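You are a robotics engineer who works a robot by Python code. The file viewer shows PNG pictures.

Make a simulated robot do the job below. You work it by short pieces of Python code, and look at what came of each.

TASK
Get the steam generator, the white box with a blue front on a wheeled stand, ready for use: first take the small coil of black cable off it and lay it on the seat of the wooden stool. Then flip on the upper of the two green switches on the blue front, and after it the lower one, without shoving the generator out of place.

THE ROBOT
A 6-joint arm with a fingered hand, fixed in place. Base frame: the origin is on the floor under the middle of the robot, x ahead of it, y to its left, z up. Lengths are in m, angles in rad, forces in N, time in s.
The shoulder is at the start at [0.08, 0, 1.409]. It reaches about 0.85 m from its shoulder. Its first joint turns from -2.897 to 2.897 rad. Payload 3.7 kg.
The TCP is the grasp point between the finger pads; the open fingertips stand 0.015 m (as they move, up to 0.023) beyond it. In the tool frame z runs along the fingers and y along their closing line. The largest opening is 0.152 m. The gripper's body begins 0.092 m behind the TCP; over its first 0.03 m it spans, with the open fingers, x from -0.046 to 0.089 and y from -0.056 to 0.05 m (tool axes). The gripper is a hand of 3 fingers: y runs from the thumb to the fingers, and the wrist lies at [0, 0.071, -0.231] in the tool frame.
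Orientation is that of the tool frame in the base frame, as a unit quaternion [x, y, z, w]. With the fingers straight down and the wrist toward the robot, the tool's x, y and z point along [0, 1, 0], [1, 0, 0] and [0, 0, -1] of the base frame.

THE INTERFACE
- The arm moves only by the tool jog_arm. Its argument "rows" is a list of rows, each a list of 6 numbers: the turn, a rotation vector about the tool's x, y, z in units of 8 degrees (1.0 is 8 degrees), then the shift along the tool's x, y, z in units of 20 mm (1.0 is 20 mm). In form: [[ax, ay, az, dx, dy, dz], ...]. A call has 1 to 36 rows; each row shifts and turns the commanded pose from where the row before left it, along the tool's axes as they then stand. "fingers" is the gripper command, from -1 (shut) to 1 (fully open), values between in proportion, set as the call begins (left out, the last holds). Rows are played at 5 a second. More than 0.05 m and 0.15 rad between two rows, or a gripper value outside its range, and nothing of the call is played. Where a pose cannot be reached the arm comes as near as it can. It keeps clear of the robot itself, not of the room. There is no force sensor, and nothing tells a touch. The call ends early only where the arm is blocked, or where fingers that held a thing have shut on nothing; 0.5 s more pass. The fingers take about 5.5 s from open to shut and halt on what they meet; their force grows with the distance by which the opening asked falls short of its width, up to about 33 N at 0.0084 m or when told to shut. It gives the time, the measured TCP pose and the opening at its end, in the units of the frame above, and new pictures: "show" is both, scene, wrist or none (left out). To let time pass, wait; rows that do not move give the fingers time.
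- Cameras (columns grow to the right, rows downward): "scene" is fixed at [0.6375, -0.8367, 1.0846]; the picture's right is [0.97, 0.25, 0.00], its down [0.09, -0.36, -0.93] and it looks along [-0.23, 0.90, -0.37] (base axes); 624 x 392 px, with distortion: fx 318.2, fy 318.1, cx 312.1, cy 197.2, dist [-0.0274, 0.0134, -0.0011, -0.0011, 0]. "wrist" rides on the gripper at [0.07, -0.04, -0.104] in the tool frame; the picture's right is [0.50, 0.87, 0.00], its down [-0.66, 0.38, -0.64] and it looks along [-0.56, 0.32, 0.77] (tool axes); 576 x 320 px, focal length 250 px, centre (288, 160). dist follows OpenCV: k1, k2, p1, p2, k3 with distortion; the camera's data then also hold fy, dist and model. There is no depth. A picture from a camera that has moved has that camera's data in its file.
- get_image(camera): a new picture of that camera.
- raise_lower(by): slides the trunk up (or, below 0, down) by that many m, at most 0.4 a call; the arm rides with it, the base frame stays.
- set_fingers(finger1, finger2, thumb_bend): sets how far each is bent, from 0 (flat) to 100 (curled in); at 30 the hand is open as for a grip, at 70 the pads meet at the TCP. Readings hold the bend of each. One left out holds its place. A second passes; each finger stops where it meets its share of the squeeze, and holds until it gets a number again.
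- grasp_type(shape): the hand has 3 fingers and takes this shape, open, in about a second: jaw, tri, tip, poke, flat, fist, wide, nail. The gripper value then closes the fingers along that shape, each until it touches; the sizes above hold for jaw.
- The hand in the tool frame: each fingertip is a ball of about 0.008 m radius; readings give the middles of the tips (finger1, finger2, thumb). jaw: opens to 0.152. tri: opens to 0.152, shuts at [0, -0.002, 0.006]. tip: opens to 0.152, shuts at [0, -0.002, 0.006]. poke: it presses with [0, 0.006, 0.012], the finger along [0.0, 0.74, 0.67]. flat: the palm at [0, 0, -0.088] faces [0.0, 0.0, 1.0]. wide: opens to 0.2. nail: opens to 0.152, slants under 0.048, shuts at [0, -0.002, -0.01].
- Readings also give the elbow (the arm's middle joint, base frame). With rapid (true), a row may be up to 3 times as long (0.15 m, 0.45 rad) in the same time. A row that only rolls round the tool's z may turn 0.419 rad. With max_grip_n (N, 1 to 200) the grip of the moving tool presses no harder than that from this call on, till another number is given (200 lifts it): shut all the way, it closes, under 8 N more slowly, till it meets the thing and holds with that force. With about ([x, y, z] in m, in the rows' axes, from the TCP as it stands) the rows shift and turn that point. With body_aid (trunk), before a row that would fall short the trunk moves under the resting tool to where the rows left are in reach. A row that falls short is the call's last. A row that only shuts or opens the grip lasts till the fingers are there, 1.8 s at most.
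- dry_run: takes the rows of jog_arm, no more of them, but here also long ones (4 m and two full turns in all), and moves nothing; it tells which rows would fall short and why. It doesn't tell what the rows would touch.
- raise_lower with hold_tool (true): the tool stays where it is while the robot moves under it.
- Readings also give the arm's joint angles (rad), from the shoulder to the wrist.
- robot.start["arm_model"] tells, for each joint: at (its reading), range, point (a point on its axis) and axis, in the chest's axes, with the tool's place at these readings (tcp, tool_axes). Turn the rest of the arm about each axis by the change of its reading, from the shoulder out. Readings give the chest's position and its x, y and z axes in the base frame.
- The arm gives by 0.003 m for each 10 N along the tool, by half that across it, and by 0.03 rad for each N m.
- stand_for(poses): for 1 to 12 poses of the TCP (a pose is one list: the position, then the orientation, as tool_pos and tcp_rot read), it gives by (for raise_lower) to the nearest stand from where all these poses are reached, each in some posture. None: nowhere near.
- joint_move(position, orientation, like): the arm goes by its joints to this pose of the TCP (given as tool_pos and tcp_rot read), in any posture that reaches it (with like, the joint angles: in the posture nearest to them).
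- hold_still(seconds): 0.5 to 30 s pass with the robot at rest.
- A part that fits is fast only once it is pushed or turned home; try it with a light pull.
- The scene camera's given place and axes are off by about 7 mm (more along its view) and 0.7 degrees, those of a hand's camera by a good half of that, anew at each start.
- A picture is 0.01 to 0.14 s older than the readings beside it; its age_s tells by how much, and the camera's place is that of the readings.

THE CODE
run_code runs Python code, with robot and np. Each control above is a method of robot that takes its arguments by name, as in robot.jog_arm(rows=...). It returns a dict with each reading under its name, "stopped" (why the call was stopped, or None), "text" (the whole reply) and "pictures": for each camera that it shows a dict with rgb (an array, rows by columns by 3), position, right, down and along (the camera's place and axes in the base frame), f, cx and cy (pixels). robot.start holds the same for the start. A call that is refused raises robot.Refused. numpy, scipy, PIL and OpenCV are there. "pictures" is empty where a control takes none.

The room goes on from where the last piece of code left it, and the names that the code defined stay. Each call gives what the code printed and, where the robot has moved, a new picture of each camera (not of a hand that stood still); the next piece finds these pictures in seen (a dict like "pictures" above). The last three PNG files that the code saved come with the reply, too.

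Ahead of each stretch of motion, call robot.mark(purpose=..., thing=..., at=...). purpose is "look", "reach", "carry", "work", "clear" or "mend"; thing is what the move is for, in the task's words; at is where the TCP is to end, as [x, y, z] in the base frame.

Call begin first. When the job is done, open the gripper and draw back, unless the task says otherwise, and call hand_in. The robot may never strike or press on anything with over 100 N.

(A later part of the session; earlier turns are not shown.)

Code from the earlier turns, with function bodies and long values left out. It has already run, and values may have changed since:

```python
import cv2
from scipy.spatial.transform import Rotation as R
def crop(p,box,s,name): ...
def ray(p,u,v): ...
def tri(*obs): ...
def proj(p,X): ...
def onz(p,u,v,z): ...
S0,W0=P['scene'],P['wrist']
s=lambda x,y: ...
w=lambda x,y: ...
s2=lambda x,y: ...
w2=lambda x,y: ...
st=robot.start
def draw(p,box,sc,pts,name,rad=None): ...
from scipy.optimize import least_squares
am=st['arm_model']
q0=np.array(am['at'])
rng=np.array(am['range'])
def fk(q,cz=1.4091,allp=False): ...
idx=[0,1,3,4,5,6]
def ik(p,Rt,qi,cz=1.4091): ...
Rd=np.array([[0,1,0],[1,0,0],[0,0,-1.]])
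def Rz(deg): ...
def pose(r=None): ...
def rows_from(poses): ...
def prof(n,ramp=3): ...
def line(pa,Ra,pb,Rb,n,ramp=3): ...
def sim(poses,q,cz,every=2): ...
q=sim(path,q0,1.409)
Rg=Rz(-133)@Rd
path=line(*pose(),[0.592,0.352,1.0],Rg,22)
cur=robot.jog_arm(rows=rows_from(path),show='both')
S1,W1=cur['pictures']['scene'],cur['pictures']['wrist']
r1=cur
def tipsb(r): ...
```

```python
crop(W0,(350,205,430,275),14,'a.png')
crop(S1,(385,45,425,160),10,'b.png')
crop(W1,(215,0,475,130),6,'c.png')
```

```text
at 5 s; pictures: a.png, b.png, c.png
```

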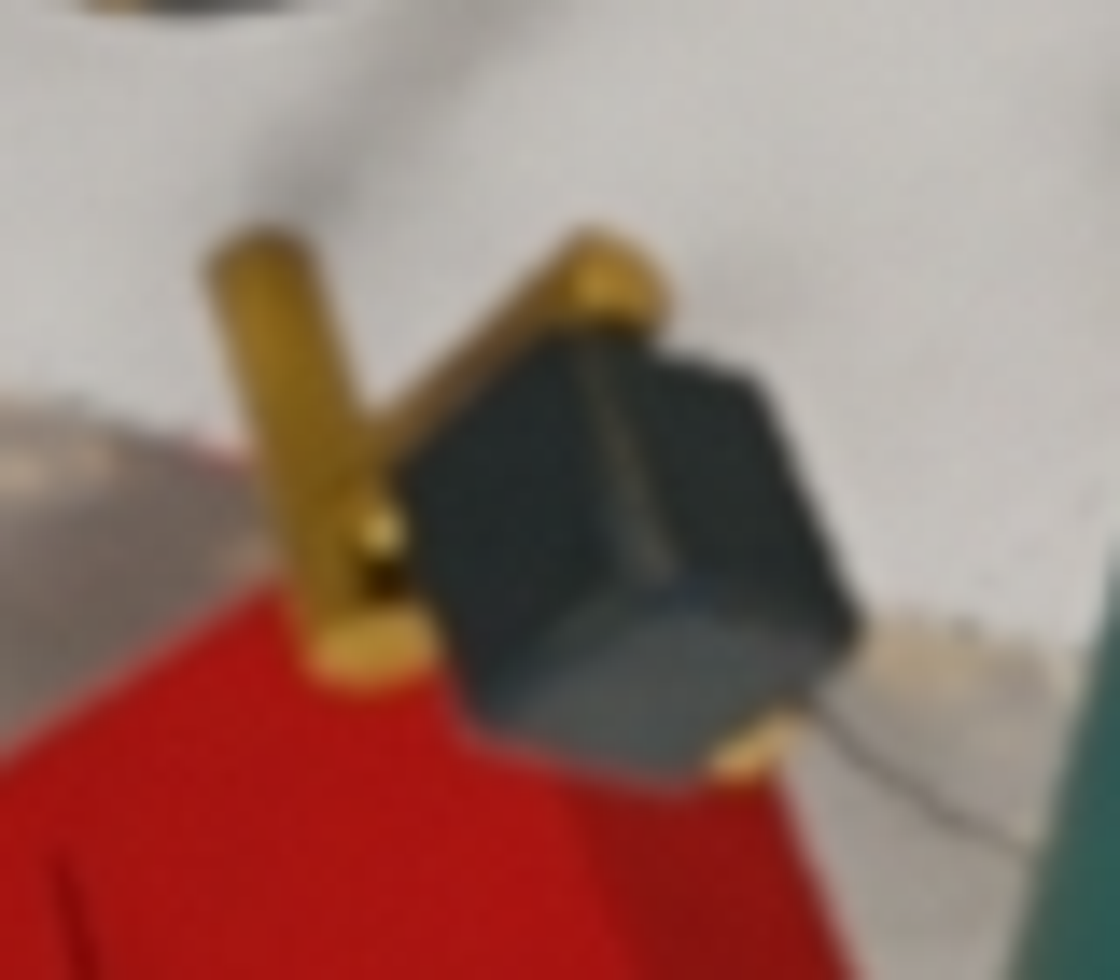

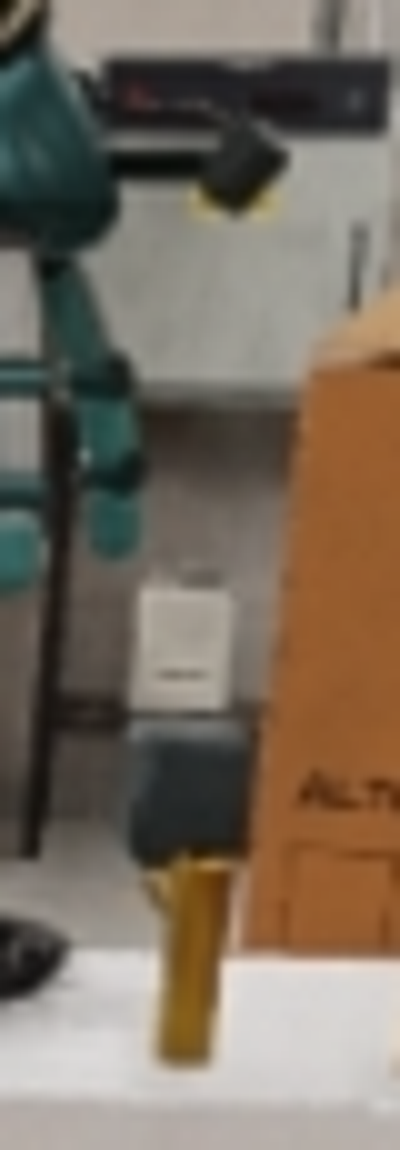

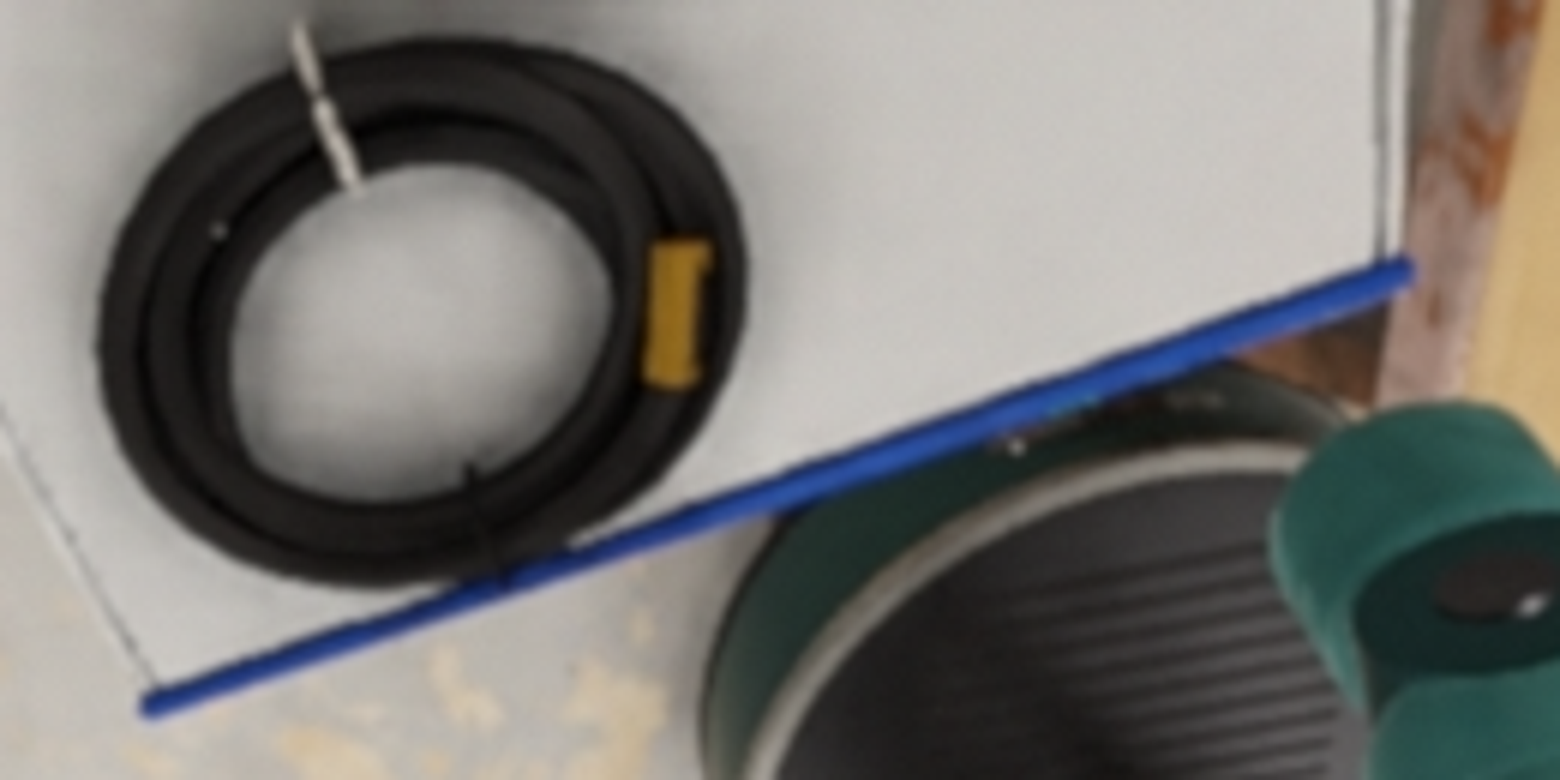

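```python
cal=np.zeros(12)
def corr(p,c=None):
    c=cal if c is None else c
    k=c[:6] if 'dist' in p else c[6:12]
    Rc=np.array([p['right'],p['down'],p['along']]).T
    Rn=Rc@R.from_rotvec(k[:3]).as_matrix()
    o=dict(p);o['position']=p['position']+Rc@k[3:6];o['right'],o['down'],o['along']=Rn.T
    return o
w1=lambda x,y:(W1,215+x/6,y/6)
pts={
 'near':[s(228,322),w(245,922),w1(1415,278)],
 'far':[s(200,235),w(608,453),w1(143,716)],
 'coil':[s(297,243),w(612,698),w1(425,325)],
 'yellow':[w(517,788),w1(675,315)],
 'gauge':[s(168,615),w(215,512)],
 'b1top':[(S1,385+20.0,45+86.3),(W0,350+372/14,205+655/14)],
 'b1base':[(S1,385+18.5,45+106.0),(W0,350+258/14,205+265/14)],
 'boxtop':[(S1,385+19.5,45+73.0),(W0,350+665/14,205+690/14)],
 'st1':[s2(330,97),w2(232,422)],
 'st2':[s2(1025,200),w2(885,682)],
 'st3':[s2(1033,543),w2(705,888)],
 'st4':[s2(145,375),w2(113,692),(W1,1690/3,253/3)],
 'estop':[s2(47,157),(W0,392/3,38/3),(W1,1068/3,482/3)],
}
known=[]
t0=tipsb(st);t1=tipsb(r1)
for X,(u,v) in zip(t0,[(625,745),(549,748),(290,745)]): known.append((X,S0,270+u/10,v/10,0.7))
for X,(u,v) in zip(t1,[(446,495),(214,467),(529,468)]): known.append((X,S1,330+u/8,40+v/8,0.5))
known.append((t1[1],W1,872/3,718/3,2.0))
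known.append((t1[2],W1,395/3,252/3,4.0))
known.append((t1[0],W1,1362/3,257/3,4.0))
def BA():
    global cal
    names=list(pts)
    X0=np.concatenate([tri(*[(corr(o[0]),o[1],o[2]) for o in pts[n]])[0] for n in names])
    sig=np.r_[[0.012]*3,0.007,0.007,0.012,[0.007]*3,[0.004]*3]
    def f(x):
        c=x[:12];r=[c/sig]
        for i,n in enumerate(names):
            for o in pts[n]:
                r.append((proj(corr(o[0],c),x[12+3*i:15+3*i])-o[1:3])/0.6)
        for X,p,u,v,sg in known: r.append((proj(corr(p,c),X)-[u,v])/sg)
        return np.concatenate(r)
    r=least_squares(f,np.r_[cal,X0],loss='soft_l1')
    cal=r.x[:12];print('cal',cal.round(4),'rms',np.sqrt(np.mean(r.fun**2)).round(2))
    C=np.sqrt(np.diag(np.linalg.inv(r.jac.T@r.jac)))
    out={n:r.x[12+3*i:15+3*i] for i,n in enumerate(names)}
    for i,n in enumerate(names): print(n,out[n].round(4),C[12+3*i:15+3*i].round(4),[ (proj(corr(o[0]),out[n])-o[1:3]).round(1).tolist() for o in pts[n]])
    return out
X=BA()
# coil outline
g=W1['rgb'].astype(float).max(2)
m=(g<90).astype(np.uint8);m[:,:225]=0;m[:,345:]=0;m[100:]=0;m[85:,330:]=0
cs=max(cv2.findContours(m,cv2.RETR_EXTERNAL,cv2.CHAIN_APPROX_NONE)[0],key=len)[:,0]+0.5
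ztop=(X['near'][2]+X['far'][2])/2
Q=np.array([onz(corr(W1),u,v,ztop+0.008)[:2] for u,v in cs])
print(ztop,cv2.fitEllipse((Q*1000).astype(np.float32)))
def ony(p,u,v,y):
    o,d=ray(p,u,v);return (o+d*(y-o[1])/d[1]).round(4)
print('cam bottom',ony(corr(S1),385+23.5,45+21.7,0.335),'cam',corr(W1)['position'])
for a in [(480,725),(665,590),(860,640),(680,790)]: print(onz(corr(W0),350+a[0]/14,205+a[1]/14,X['boxtop'][2]-0.003))
```

```text
cal [ 0.0026  0.0111 -0.0037  0.0015 -0.0019 -0.0026  0.0089  0.0045 -0.0018
 -0.0035 -0.004  -0.0061] rms 0.58
near [0.5703 0.1913 0.8365] [0.0013 0.0014 0.0018] [[-0.8, -0.3], [-0.1, 0.1], [-0.1, -0.2]]
far [0.537  0.4286 0.8378] [0.0009 0.001  0.0017] [[0.5, -0.7], [0.1, -0.3], [0.2, -0.0]]
coil [0.6012 0.3558 0.8445] [0.001  0.0011 0.0025] [[0.0, 0.9], [-0.5, 0.8], [-0.4, 0.0]]
yellow [0.5959 0.315  0.8516] [0.001  0.0009 0.0019] [[0.2, -0.1], [0.1, 0.0]]
gauge [0.5463 0.2301 0.644 ] [0.002  0.0023 0.0029] [[-0.4, 0.1], [0.3, 0.1]]
b1top [0.685  0.2554 0.9046] [0.0024 0.0026 0.0021] [[0.3, -0.4], [-0.2, -0.2]]
b1base [0.6857 0.2561 0.8364] [0.0022 0.0024 0.0021] [[-0.2, 0.2], [0.1, 0.1]]
boxtop [0.6786 0.3056 0.9378] [0.0025 0.0024 0.002 ] [[-0.3, 0.5], [0.2, 0.2]]
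st1 [ 0.2847 -0.0151  0.5144] [0.0025 0.0031 0.0037] [[0.1, 0.0], [-0.1, -0.0]]
st2 [ 0.7216 -0.0128  0.5117] [0.003  0.0034 0.0038] [[-0.4, 0.1], [0.5, 0.2]]
st3 [ 0.722  -0.2706  0.5106] [0.0035 0.0041 0.0043] [[0.3, -0.1], [-0.8, -0.3]]
st4 [ 0.2862 -0.2734  0.5112] [0.0032 0.0036 0.0036] [[-0.2, -0.1], [0.2, -0.1], [0.0, -0.0]]
estop [-0.0752  0.1953  0.2606] [0.0039 0.0029 0.0058] [[0.6, 0.1], [-0.2, -0.1], [0.2, -0.0]]
0.8371597407595087 ((598.8770141601562, 357.0120849609375), (89.16327667236328, 108.33806610107422), 1.6158303022384644)
cam bottom [0.6755 0.335  1.1018] cam [0.67680725 0.3365166  1.10445982]
[0.6675 0.2836 0.9348]
[0.6645 0.3203 0.9348]
[0.6958 0.3244 0.9348]
[0.704  0.2847 0.9348]
at 5 s; pictures: none, as the robot has not moved
```

```python
robot.mark(purpose="reach",thing="small coil of black cable",at=[0.602,0.354,0.86])
cur=robot.raise_lower(by=-0.10);r2=cur
print(cur['text'])
W2=robot.get_image(camera='wrist')['pictures']['wrist'];S2=robot.get_image(camera='scene')['pictures']['scene']
draw(corr(S2),(330,60,450,170),10,tipsb(cur),'a.png',0.008)
draw(corr(W2),(0,0,576,320),3,[X['coil'],X['near'],X['far'],X['yellow'],X['estop']],'b.png')
draw(corr(W2),(180,20,400,200),6,[X['coil'],X['near'],X['far'],X['yellow'],X['estop']],'c.png')
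```

```text
t: 6.6
tool_pos: [0.591, 0.3519, 0.8996]
tcp_rot: [0.931, -0.365, 0.0, 0.0]
finger_gap: 0.152
shape: jaw
bend: [30.0, 30.0, 30.0]
fingertips: [[0.0736, 0.0425, 0.0051], [-0.0732, 0.0415, 0.0052], [-0.0007, -0.084, 0.0063]]
joint angles: [-0.576, 0.887, 0.0, 0.855, 0.182, -1.065, 2.862]
elbow: [0.3202, 0.1568, 1.1203]
trunk travel left (down, up): [-0.669, 0.171]
chest position: [0.0001, 0.0008, 1.3088]
chest axes: [[1.0, 0.0, 0.0001], [0.0, 1.0, 0.0], [-0.0001, 0.0, 1.0]]
at 7 s; pictures: scene, wrist, a.png, b.png, c.png
```

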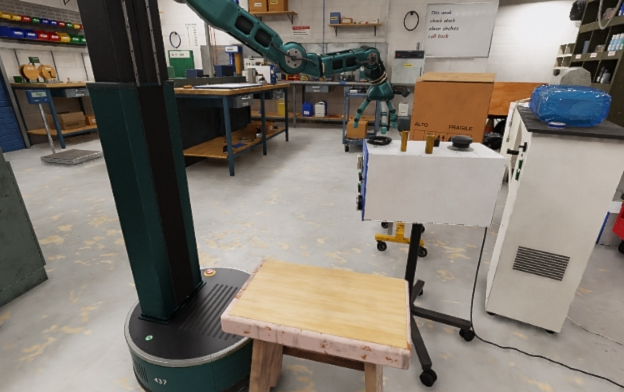

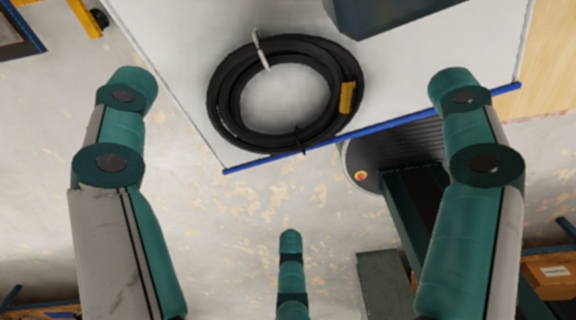

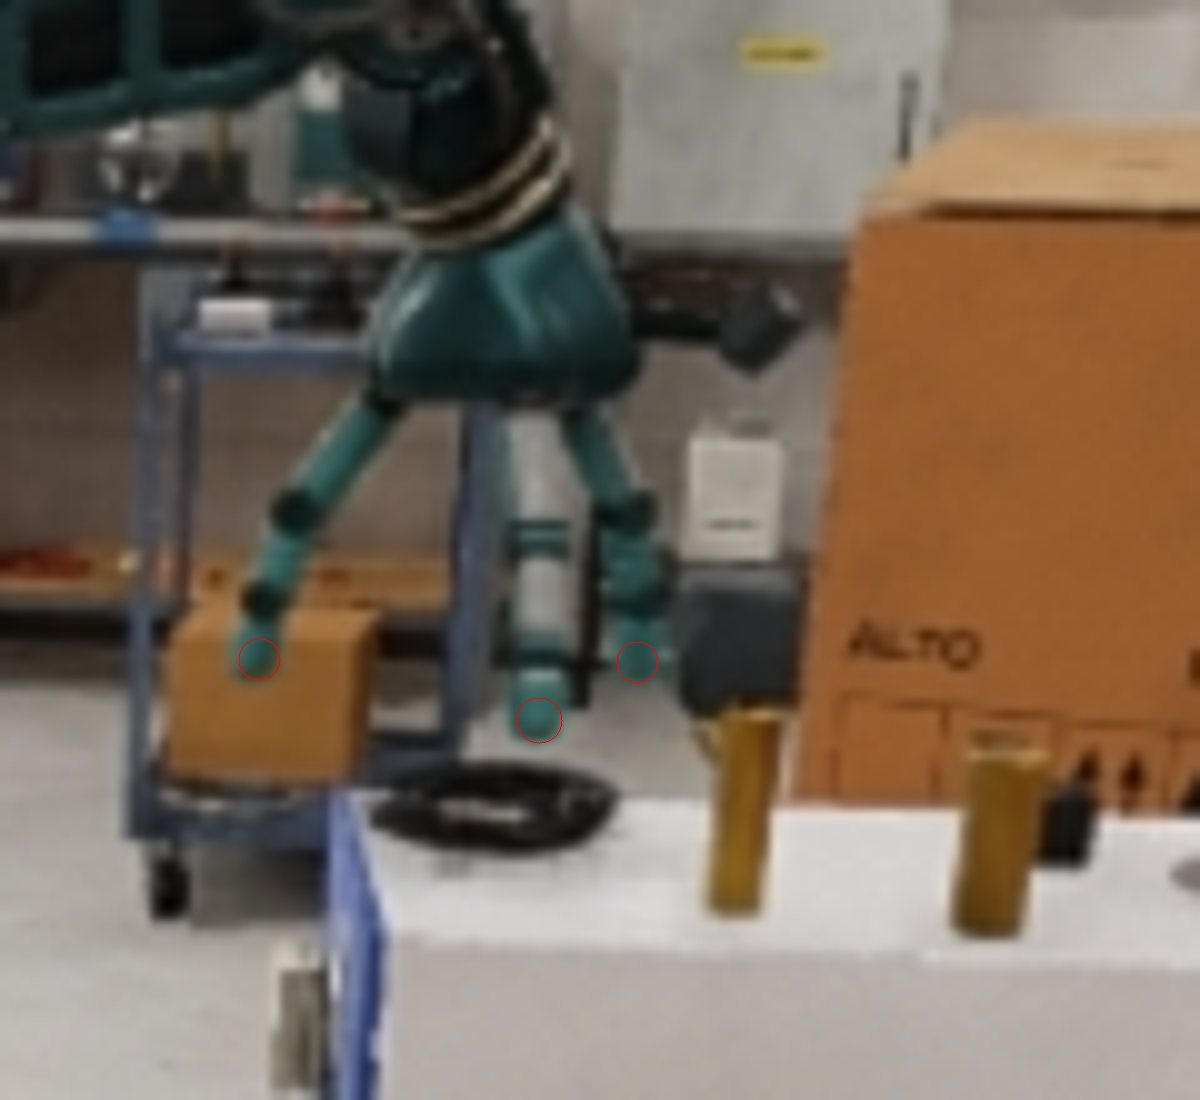

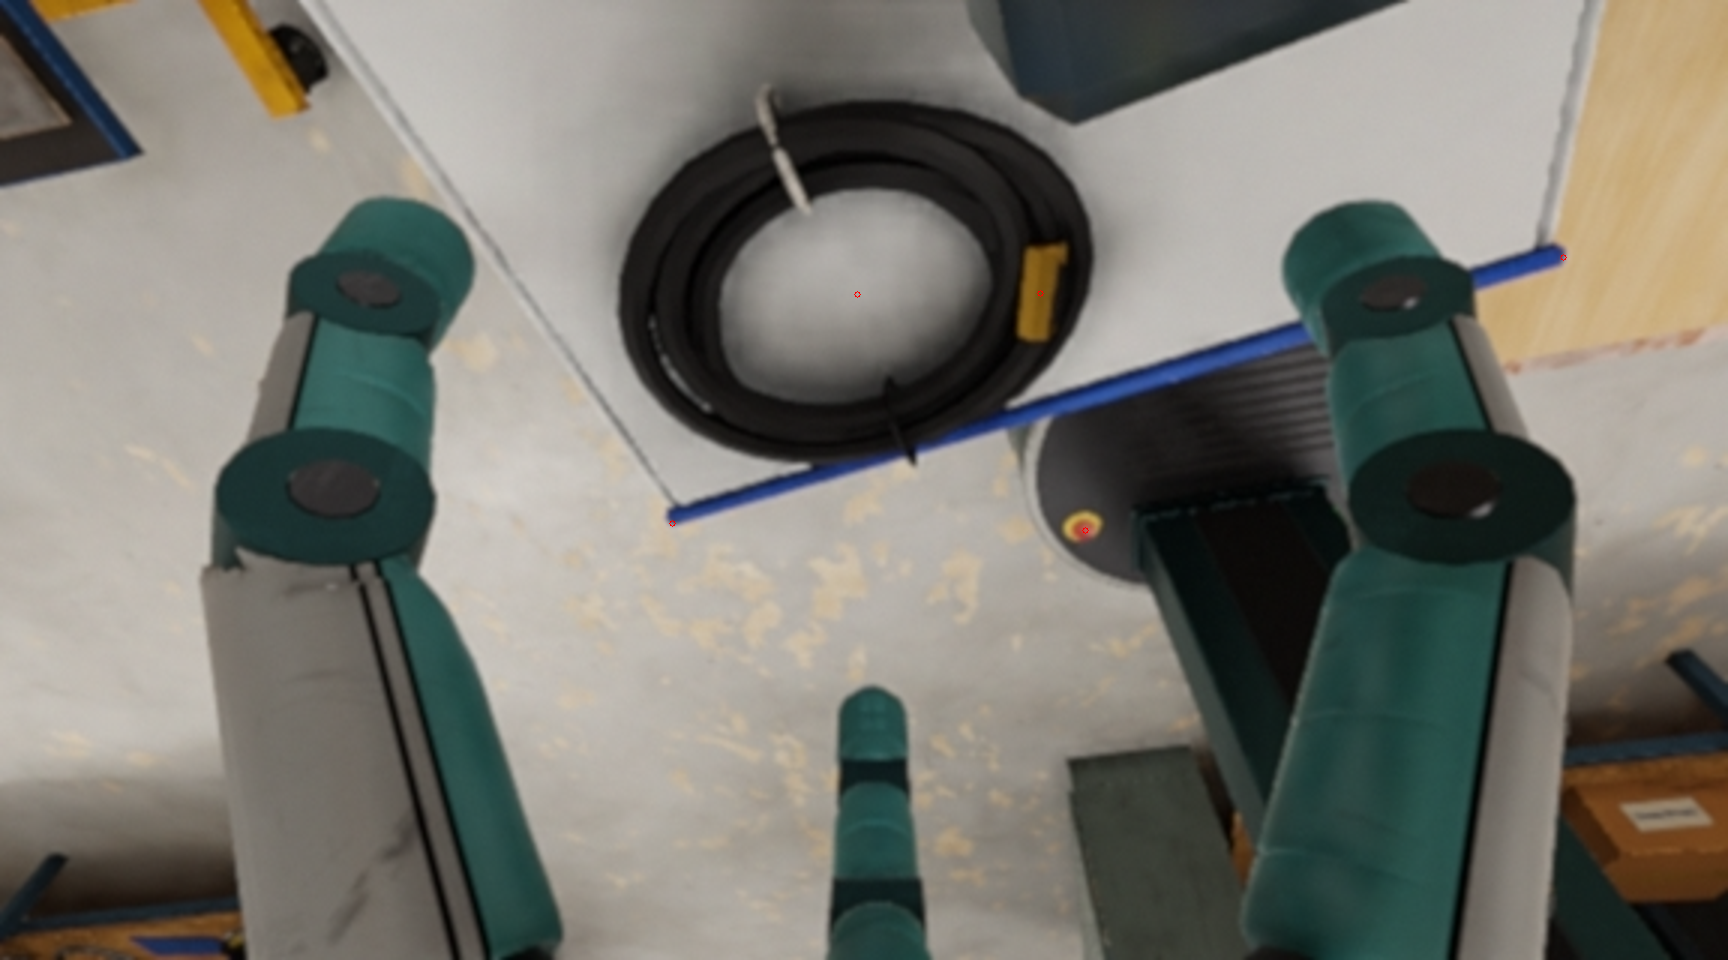

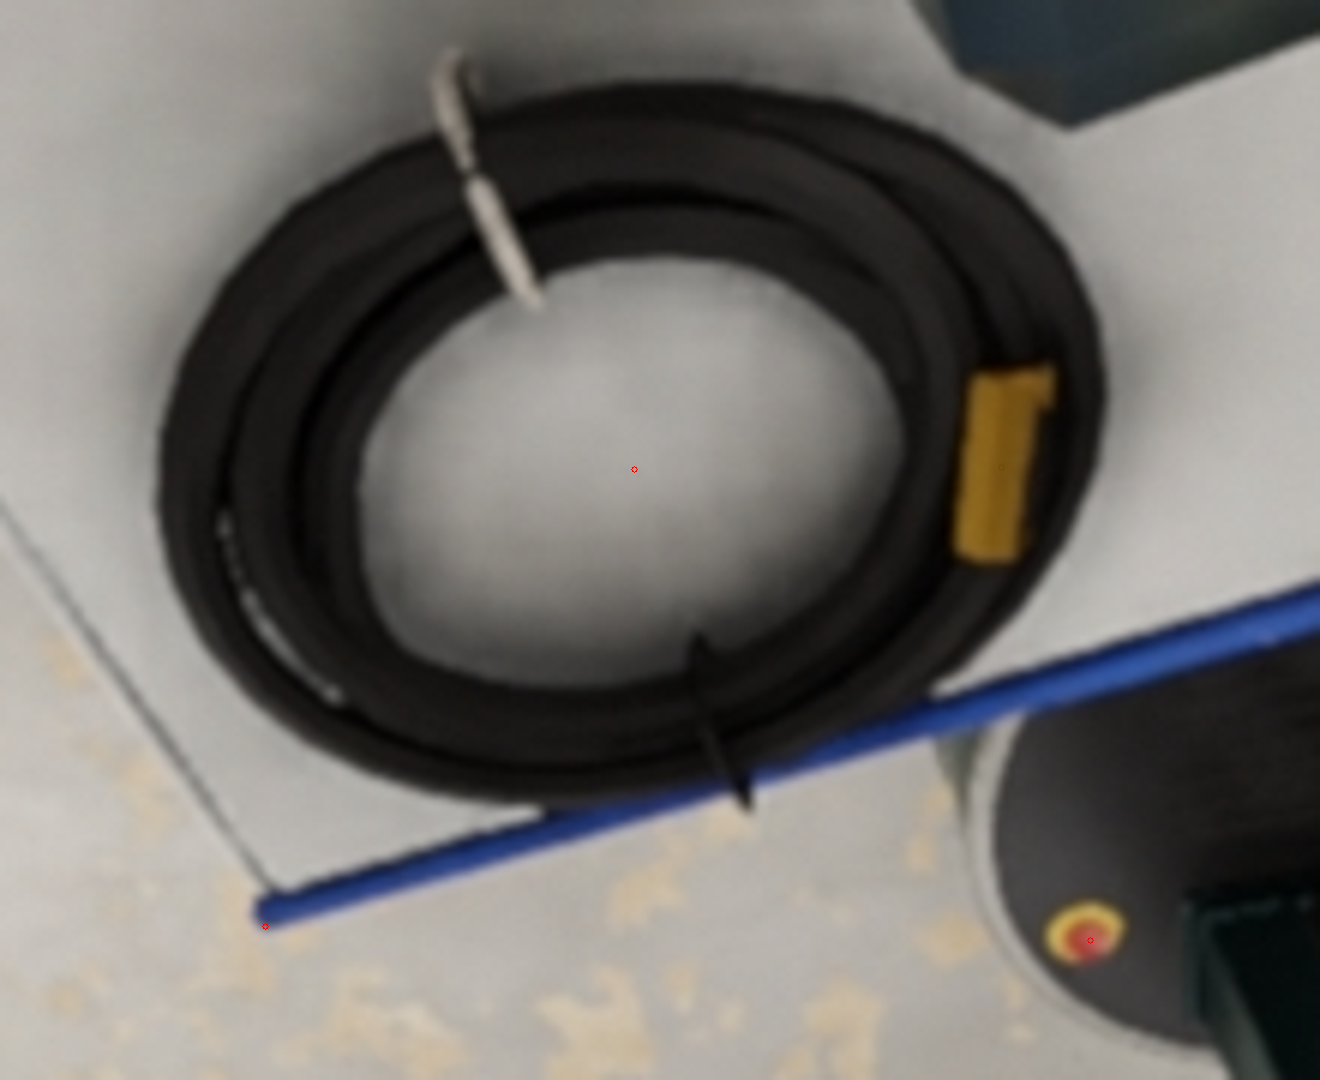

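```python
pts['near'].append((W2,1565/3,259/3));pts['far'].append((W2,180+257/6,20+927/6));pts['yellow'].append((W2,180+997/6,20+466/6));pts['estop'].append((W2,180+1087/6,20+940/6))
X=BA()
p,Rm=pose()
path=line(p,Rm,[0.602,0.354,0.860],Rg,6,2)
cur=robot.jog_arm(rows=rows_from(path),fingers=0.56,show='both');r3=cur
print(cur['text'])
S3,W3=cur['pictures']['scene'],cur['pictures']['wrist']
print(np.round(tipsb(cur),4))
draw(corr(S3),(330,60,450,170),10,tipsb(cur),'a.png',0.008)
draw(corr(W3),(0,0,576,320),3,tipsb(cur),'b.png',0.008)
```

```text
cal [ 0.0027  0.0111 -0.0041  0.0017 -0.0021 -0.0017  0.0088  0.0047 -0.0023
 -0.0033 -0.0041 -0.0058] rms 0.59
near [0.5704 0.1914 0.837 ] [0.0013 0.0012 0.0015] [[-0.8, -0.4], [-0.2, 0.3], [0.0, -0.1], [-0.1, -0.1]]
far [0.5371 0.429  0.838 ] [0.0008 0.0009 0.0015] [[0.5, -0.8], [0.2, -0.3], [-0.3, -0.0], [0.7, 0.0]]
coil [0.6012 0.3556 0.8447] [0.001  0.0011 0.0027] [[-0.0, 0.9], [-0.6, 0.9], [-0.4, 0.0]]
yellow [0.596  0.3151 0.8514] [0.0009 0.0009 0.0017] [[0.1, -0.2], [-0.2, -0.1], [0.2, 0.1]]
gauge [0.5465 0.2304 0.6443] [0.002  0.0023 0.0027] [[-0.4, 0.1], [0.3, 0.1]]
b1top [0.6849 0.2558 0.9047] [0.0023 0.0026 0.002 ] [[0.3, -0.4], [-0.2, -0.2]]
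b1base [0.6857 0.2565 0.8365] [0.0021 0.0024 0.002 ] [[-0.2, 0.2], [0.1, 0.1]]
boxtop [0.6785 0.306  0.9378] [0.0025 0.0024 0.002 ] [[-0.4, 0.5], [0.2, 0.2]]
st1 [ 0.2852 -0.0148  0.5148] [0.0025 0.0029 0.0032] [[0.1, 0.0], [-0.1, -0.0]]
st2 [ 0.7217 -0.0122  0.5121] [0.0028 0.0033 0.0033] [[-0.4, 0.1], [0.5, 0.2]]
st3 [ 0.7221 -0.2699  0.511 ] [0.0033 0.0039 0.0039] [[0.3, -0.1], [-0.9, -0.3]]
st4 [ 0.2868 -0.2729  0.5116] [0.0031 0.003  0.0032] [[-0.1, -0.1], [0.2, -0.1], [0.1, -0.0]]
estop [-0.0744  0.1957  0.2609] [0.0033 0.0027 0.0048] [[0.6, 0.1], [-0.1, -0.2], [0.0, -0.1], [0.5, 0.1]]
t: 8.3
tool_pos: [0.6002, 0.3567, 0.8642]
tcp_rot: [0.929, -0.369, 0.006, 0.002]
finger_gap: 0.1126
shape: jaw
bend: [38.0, 39.0, 41.0]
fingertips: [[0.0593, 0.0336, 0.0051], [-0.0582, 0.0339, 0.006], [0.0003, -0.0666, 0.0066]]
joint angles: [-0.578, 0.988, 0.0, 0.503, 0.195, -0.817, 2.817]
elbow: [0.3327, 0.1637, 1.1497]
joints allow a turn about the tool's z of: [0.0, -0.175]
trunk travel left (down, up): [-0.669, 0.171]
chest position: [-0.0014, 0.0012, 1.309]
chest axes: [[1.0, 0.0005, 0.001], [-0.0005, 1.0, -0.0006], [-0.001, 0.0006, 1.0]]
[[0.6203 0.2915 0.8598]
 [0.5347 0.3719 0.8574]
 [0.6462 0.4049 0.8577]]
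at 8 s; pictures: scene, wrist, a.png, b.png
```

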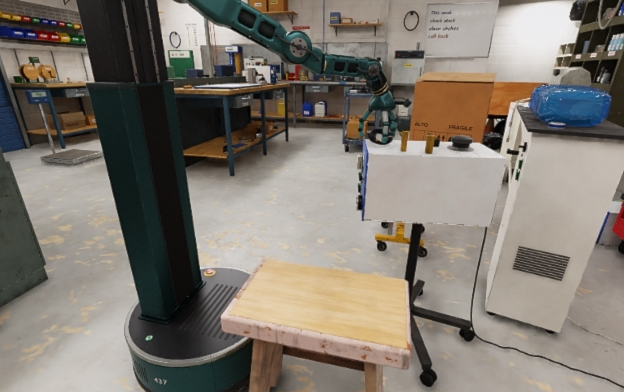

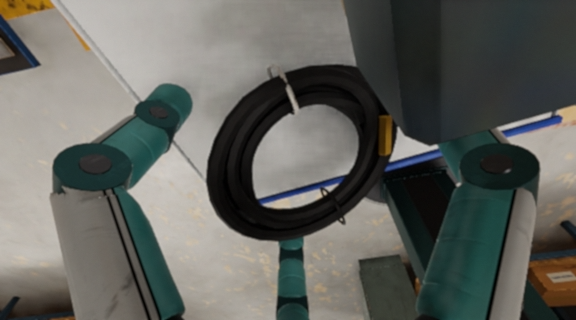

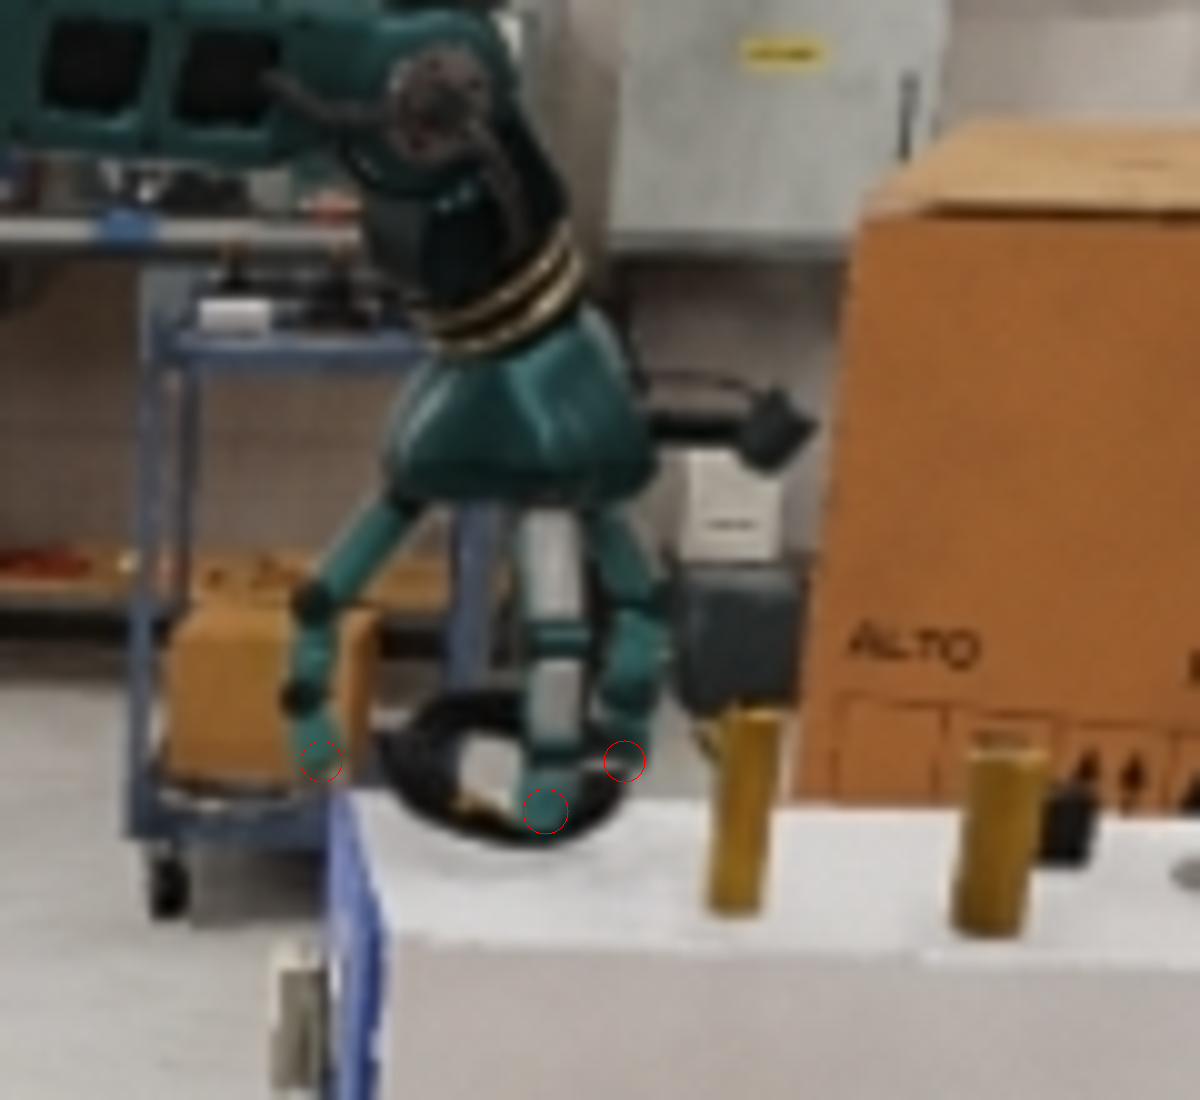

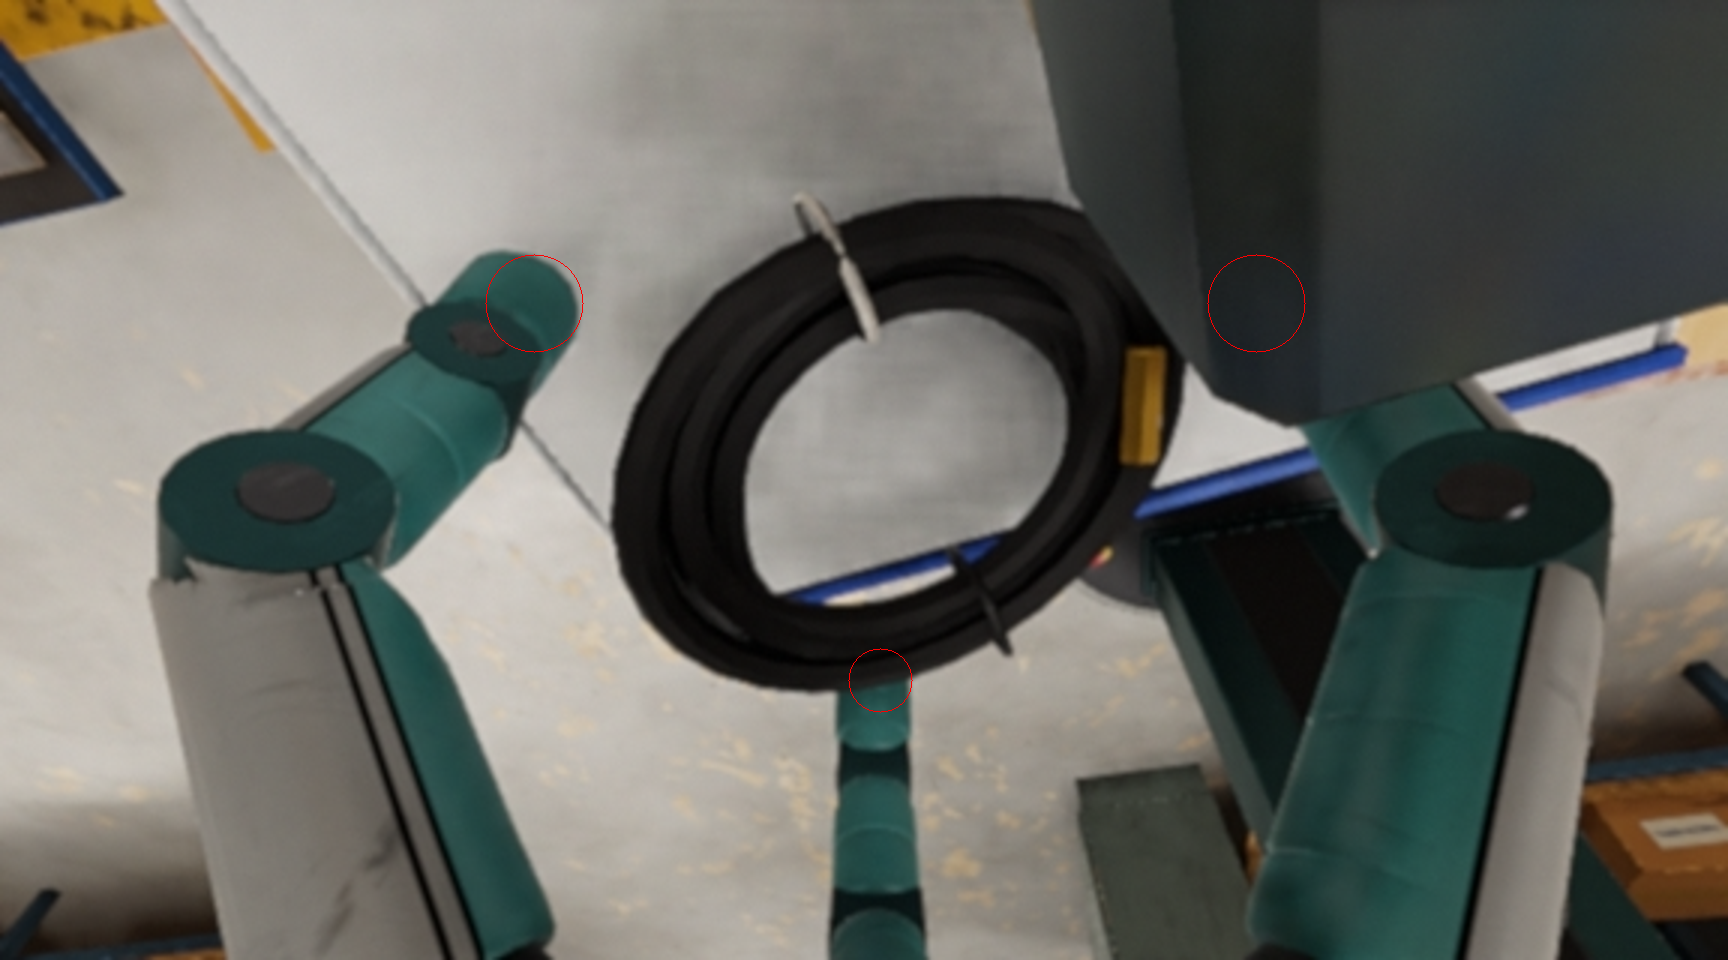

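```python
W4=robot.get_image(camera='wrist');print(W4['text']);W4=W4['pictures']['wrist']
ss=[robot.get_image(camera='scene')['pictures']['scene'] for _ in range(6)]
S4=dict(ss[0]);S4['rgb']=np.mean([a['rgb'] for a in ss],0).astype(np.uint8)
print('centre',tri((corr(S3),330+50.5,60+76.7),(corr(W3),897/3,445/3)))
print('yellow',tri((corr(S3),330+47.5,60+80.5),(corr(W3),1143/3,405/3)))
print('near corner',proj(corr(W3),X['near'])*3)
crop(S4,(355,115,405,155),24,'a.png')
crop(S2,(355,115,405,155),24,'b.png')
im=(255*(W4['rgb']/255.)**0.55).astype(np.uint8)
crop(im,(130,30,480,270),4,'c.png')
```

```text
taken
centre (array([0.605 , 0.3533, 0.8615]), [0.002, 0.002])
yellow (array([0.5978, 0.3077, 0.8555]), [0.0029, 0.0029])
near corner [1693.35365925  368.12803416]
at 8 s; pictures: a.png, b.png, c.png
```

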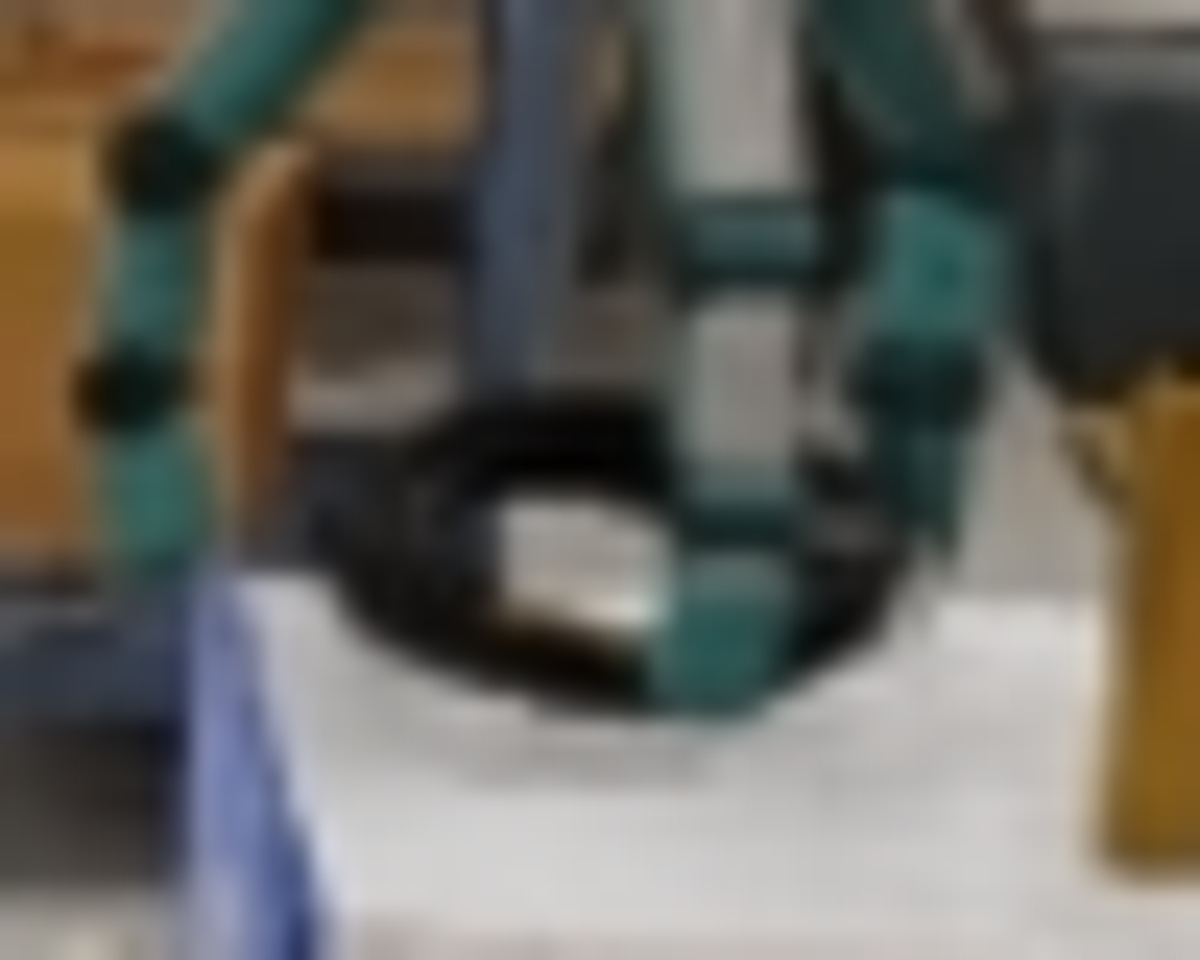

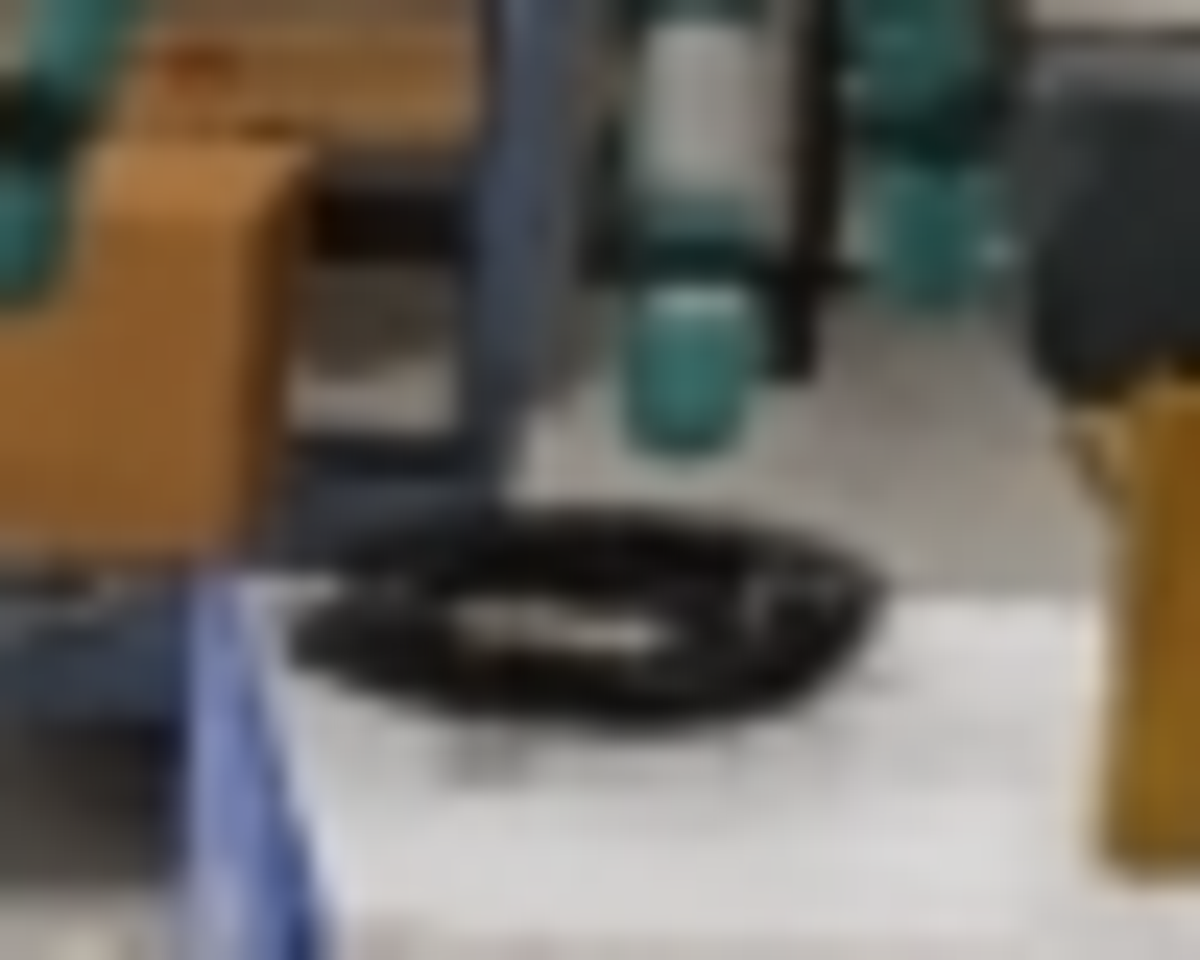

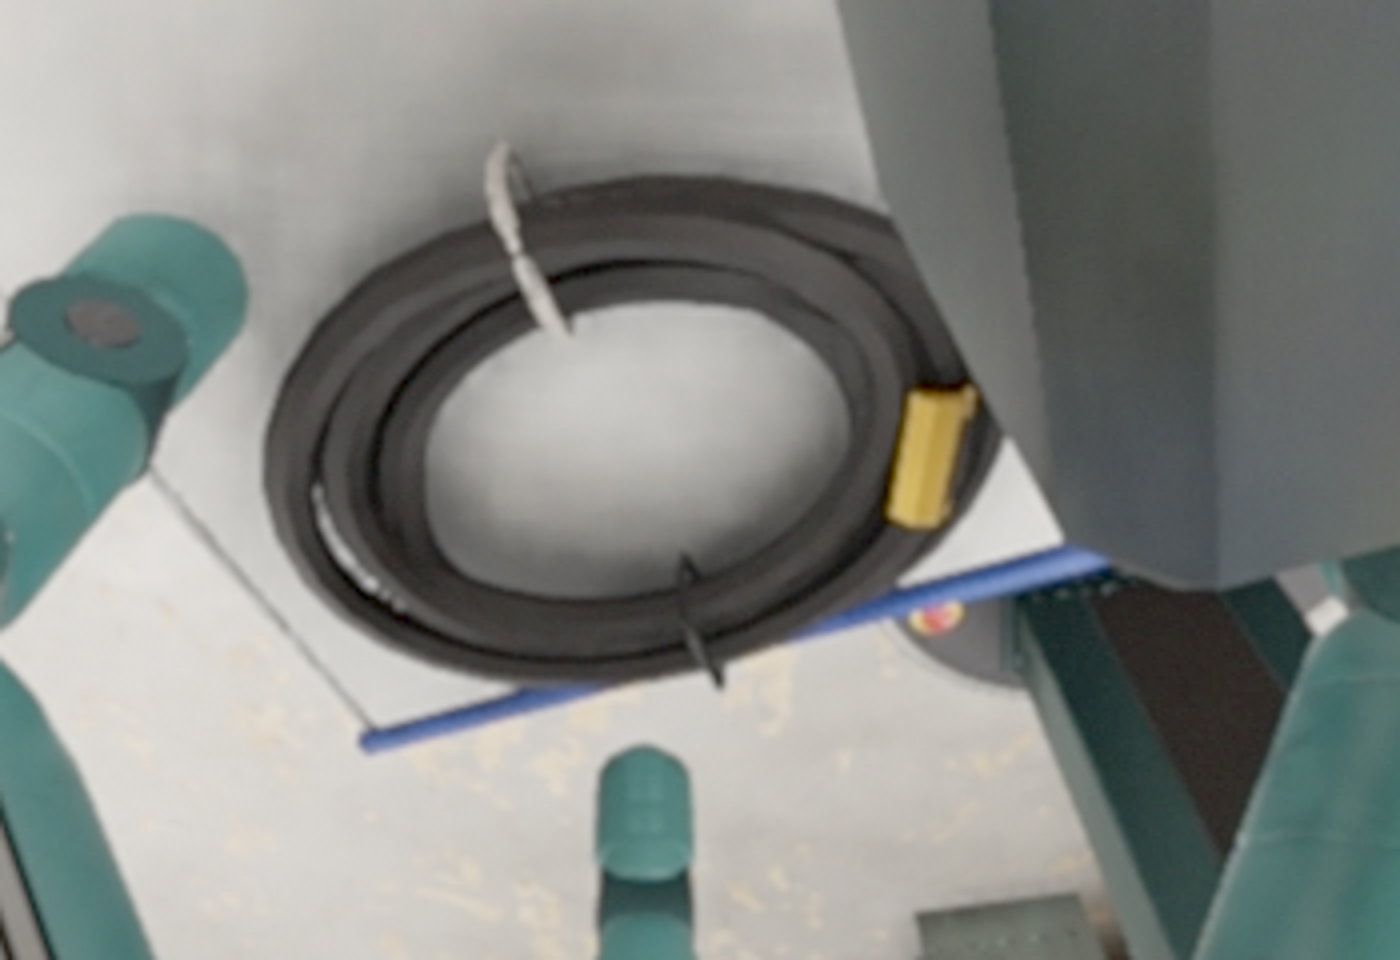

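```python
print('ages',W3['age_s'],S3['age_s'],W4['age_s'],[a['age_s'] for a in ss]);print(W3['position'],W4['position'])
cur=robot.hold_still(seconds=0.5);print(cur['text'])
W5=robot.get_image(camera='wrist')['pictures']['wrist'];S5=robot.get_image(camera='scene')['pictures']['scene']
draw(corr(S5),(330,60,450,170),10,tipsb(cur),'a.png',0.008)
draw(corr(W5),(0,0,576,320),3,[X['coil'],X['near'],X['far'],X['yellow'],X['estop']],'b.png')
```

```text
ages 0.033 0.071 0.029 [0.101, 0.101, 0.101, 0.101, 0.101, 0.101]
[0.6794 0.3401 0.9685] [0.6793 0.3349 0.9619]
t: 9.0
tool_pos: [0.6018, 0.3549, 0.8589]
tcp_rot: [0.93, -0.369, 0.0, 0.001]
finger_gap: 0.1207
shape: jaw
bend: [38.0, 39.0, 38.0]
fingertips: [[0.0586, 0.0339, 0.0058], [-0.0582, 0.0339, 0.006], [0.0003, -0.0666, 0.0066]]
joint angles: [-0.569, 0.983, 0.0, 0.496, 0.218, -0.808, 2.8]
elbow: [0.338, 0.1634, 1.1489]
trunk travel left (down, up): [-0.669, 0.171]
chest position: [0.0011, 0.0009, 1.309]
chest axes: [[1.0, -0.0002, -0.0003], [0.0002, 1.0, -0.0001], [0.0003, 0.0001, 1.0]]
at 9 s; pictures: scene, wrist, a.png, b.png
```

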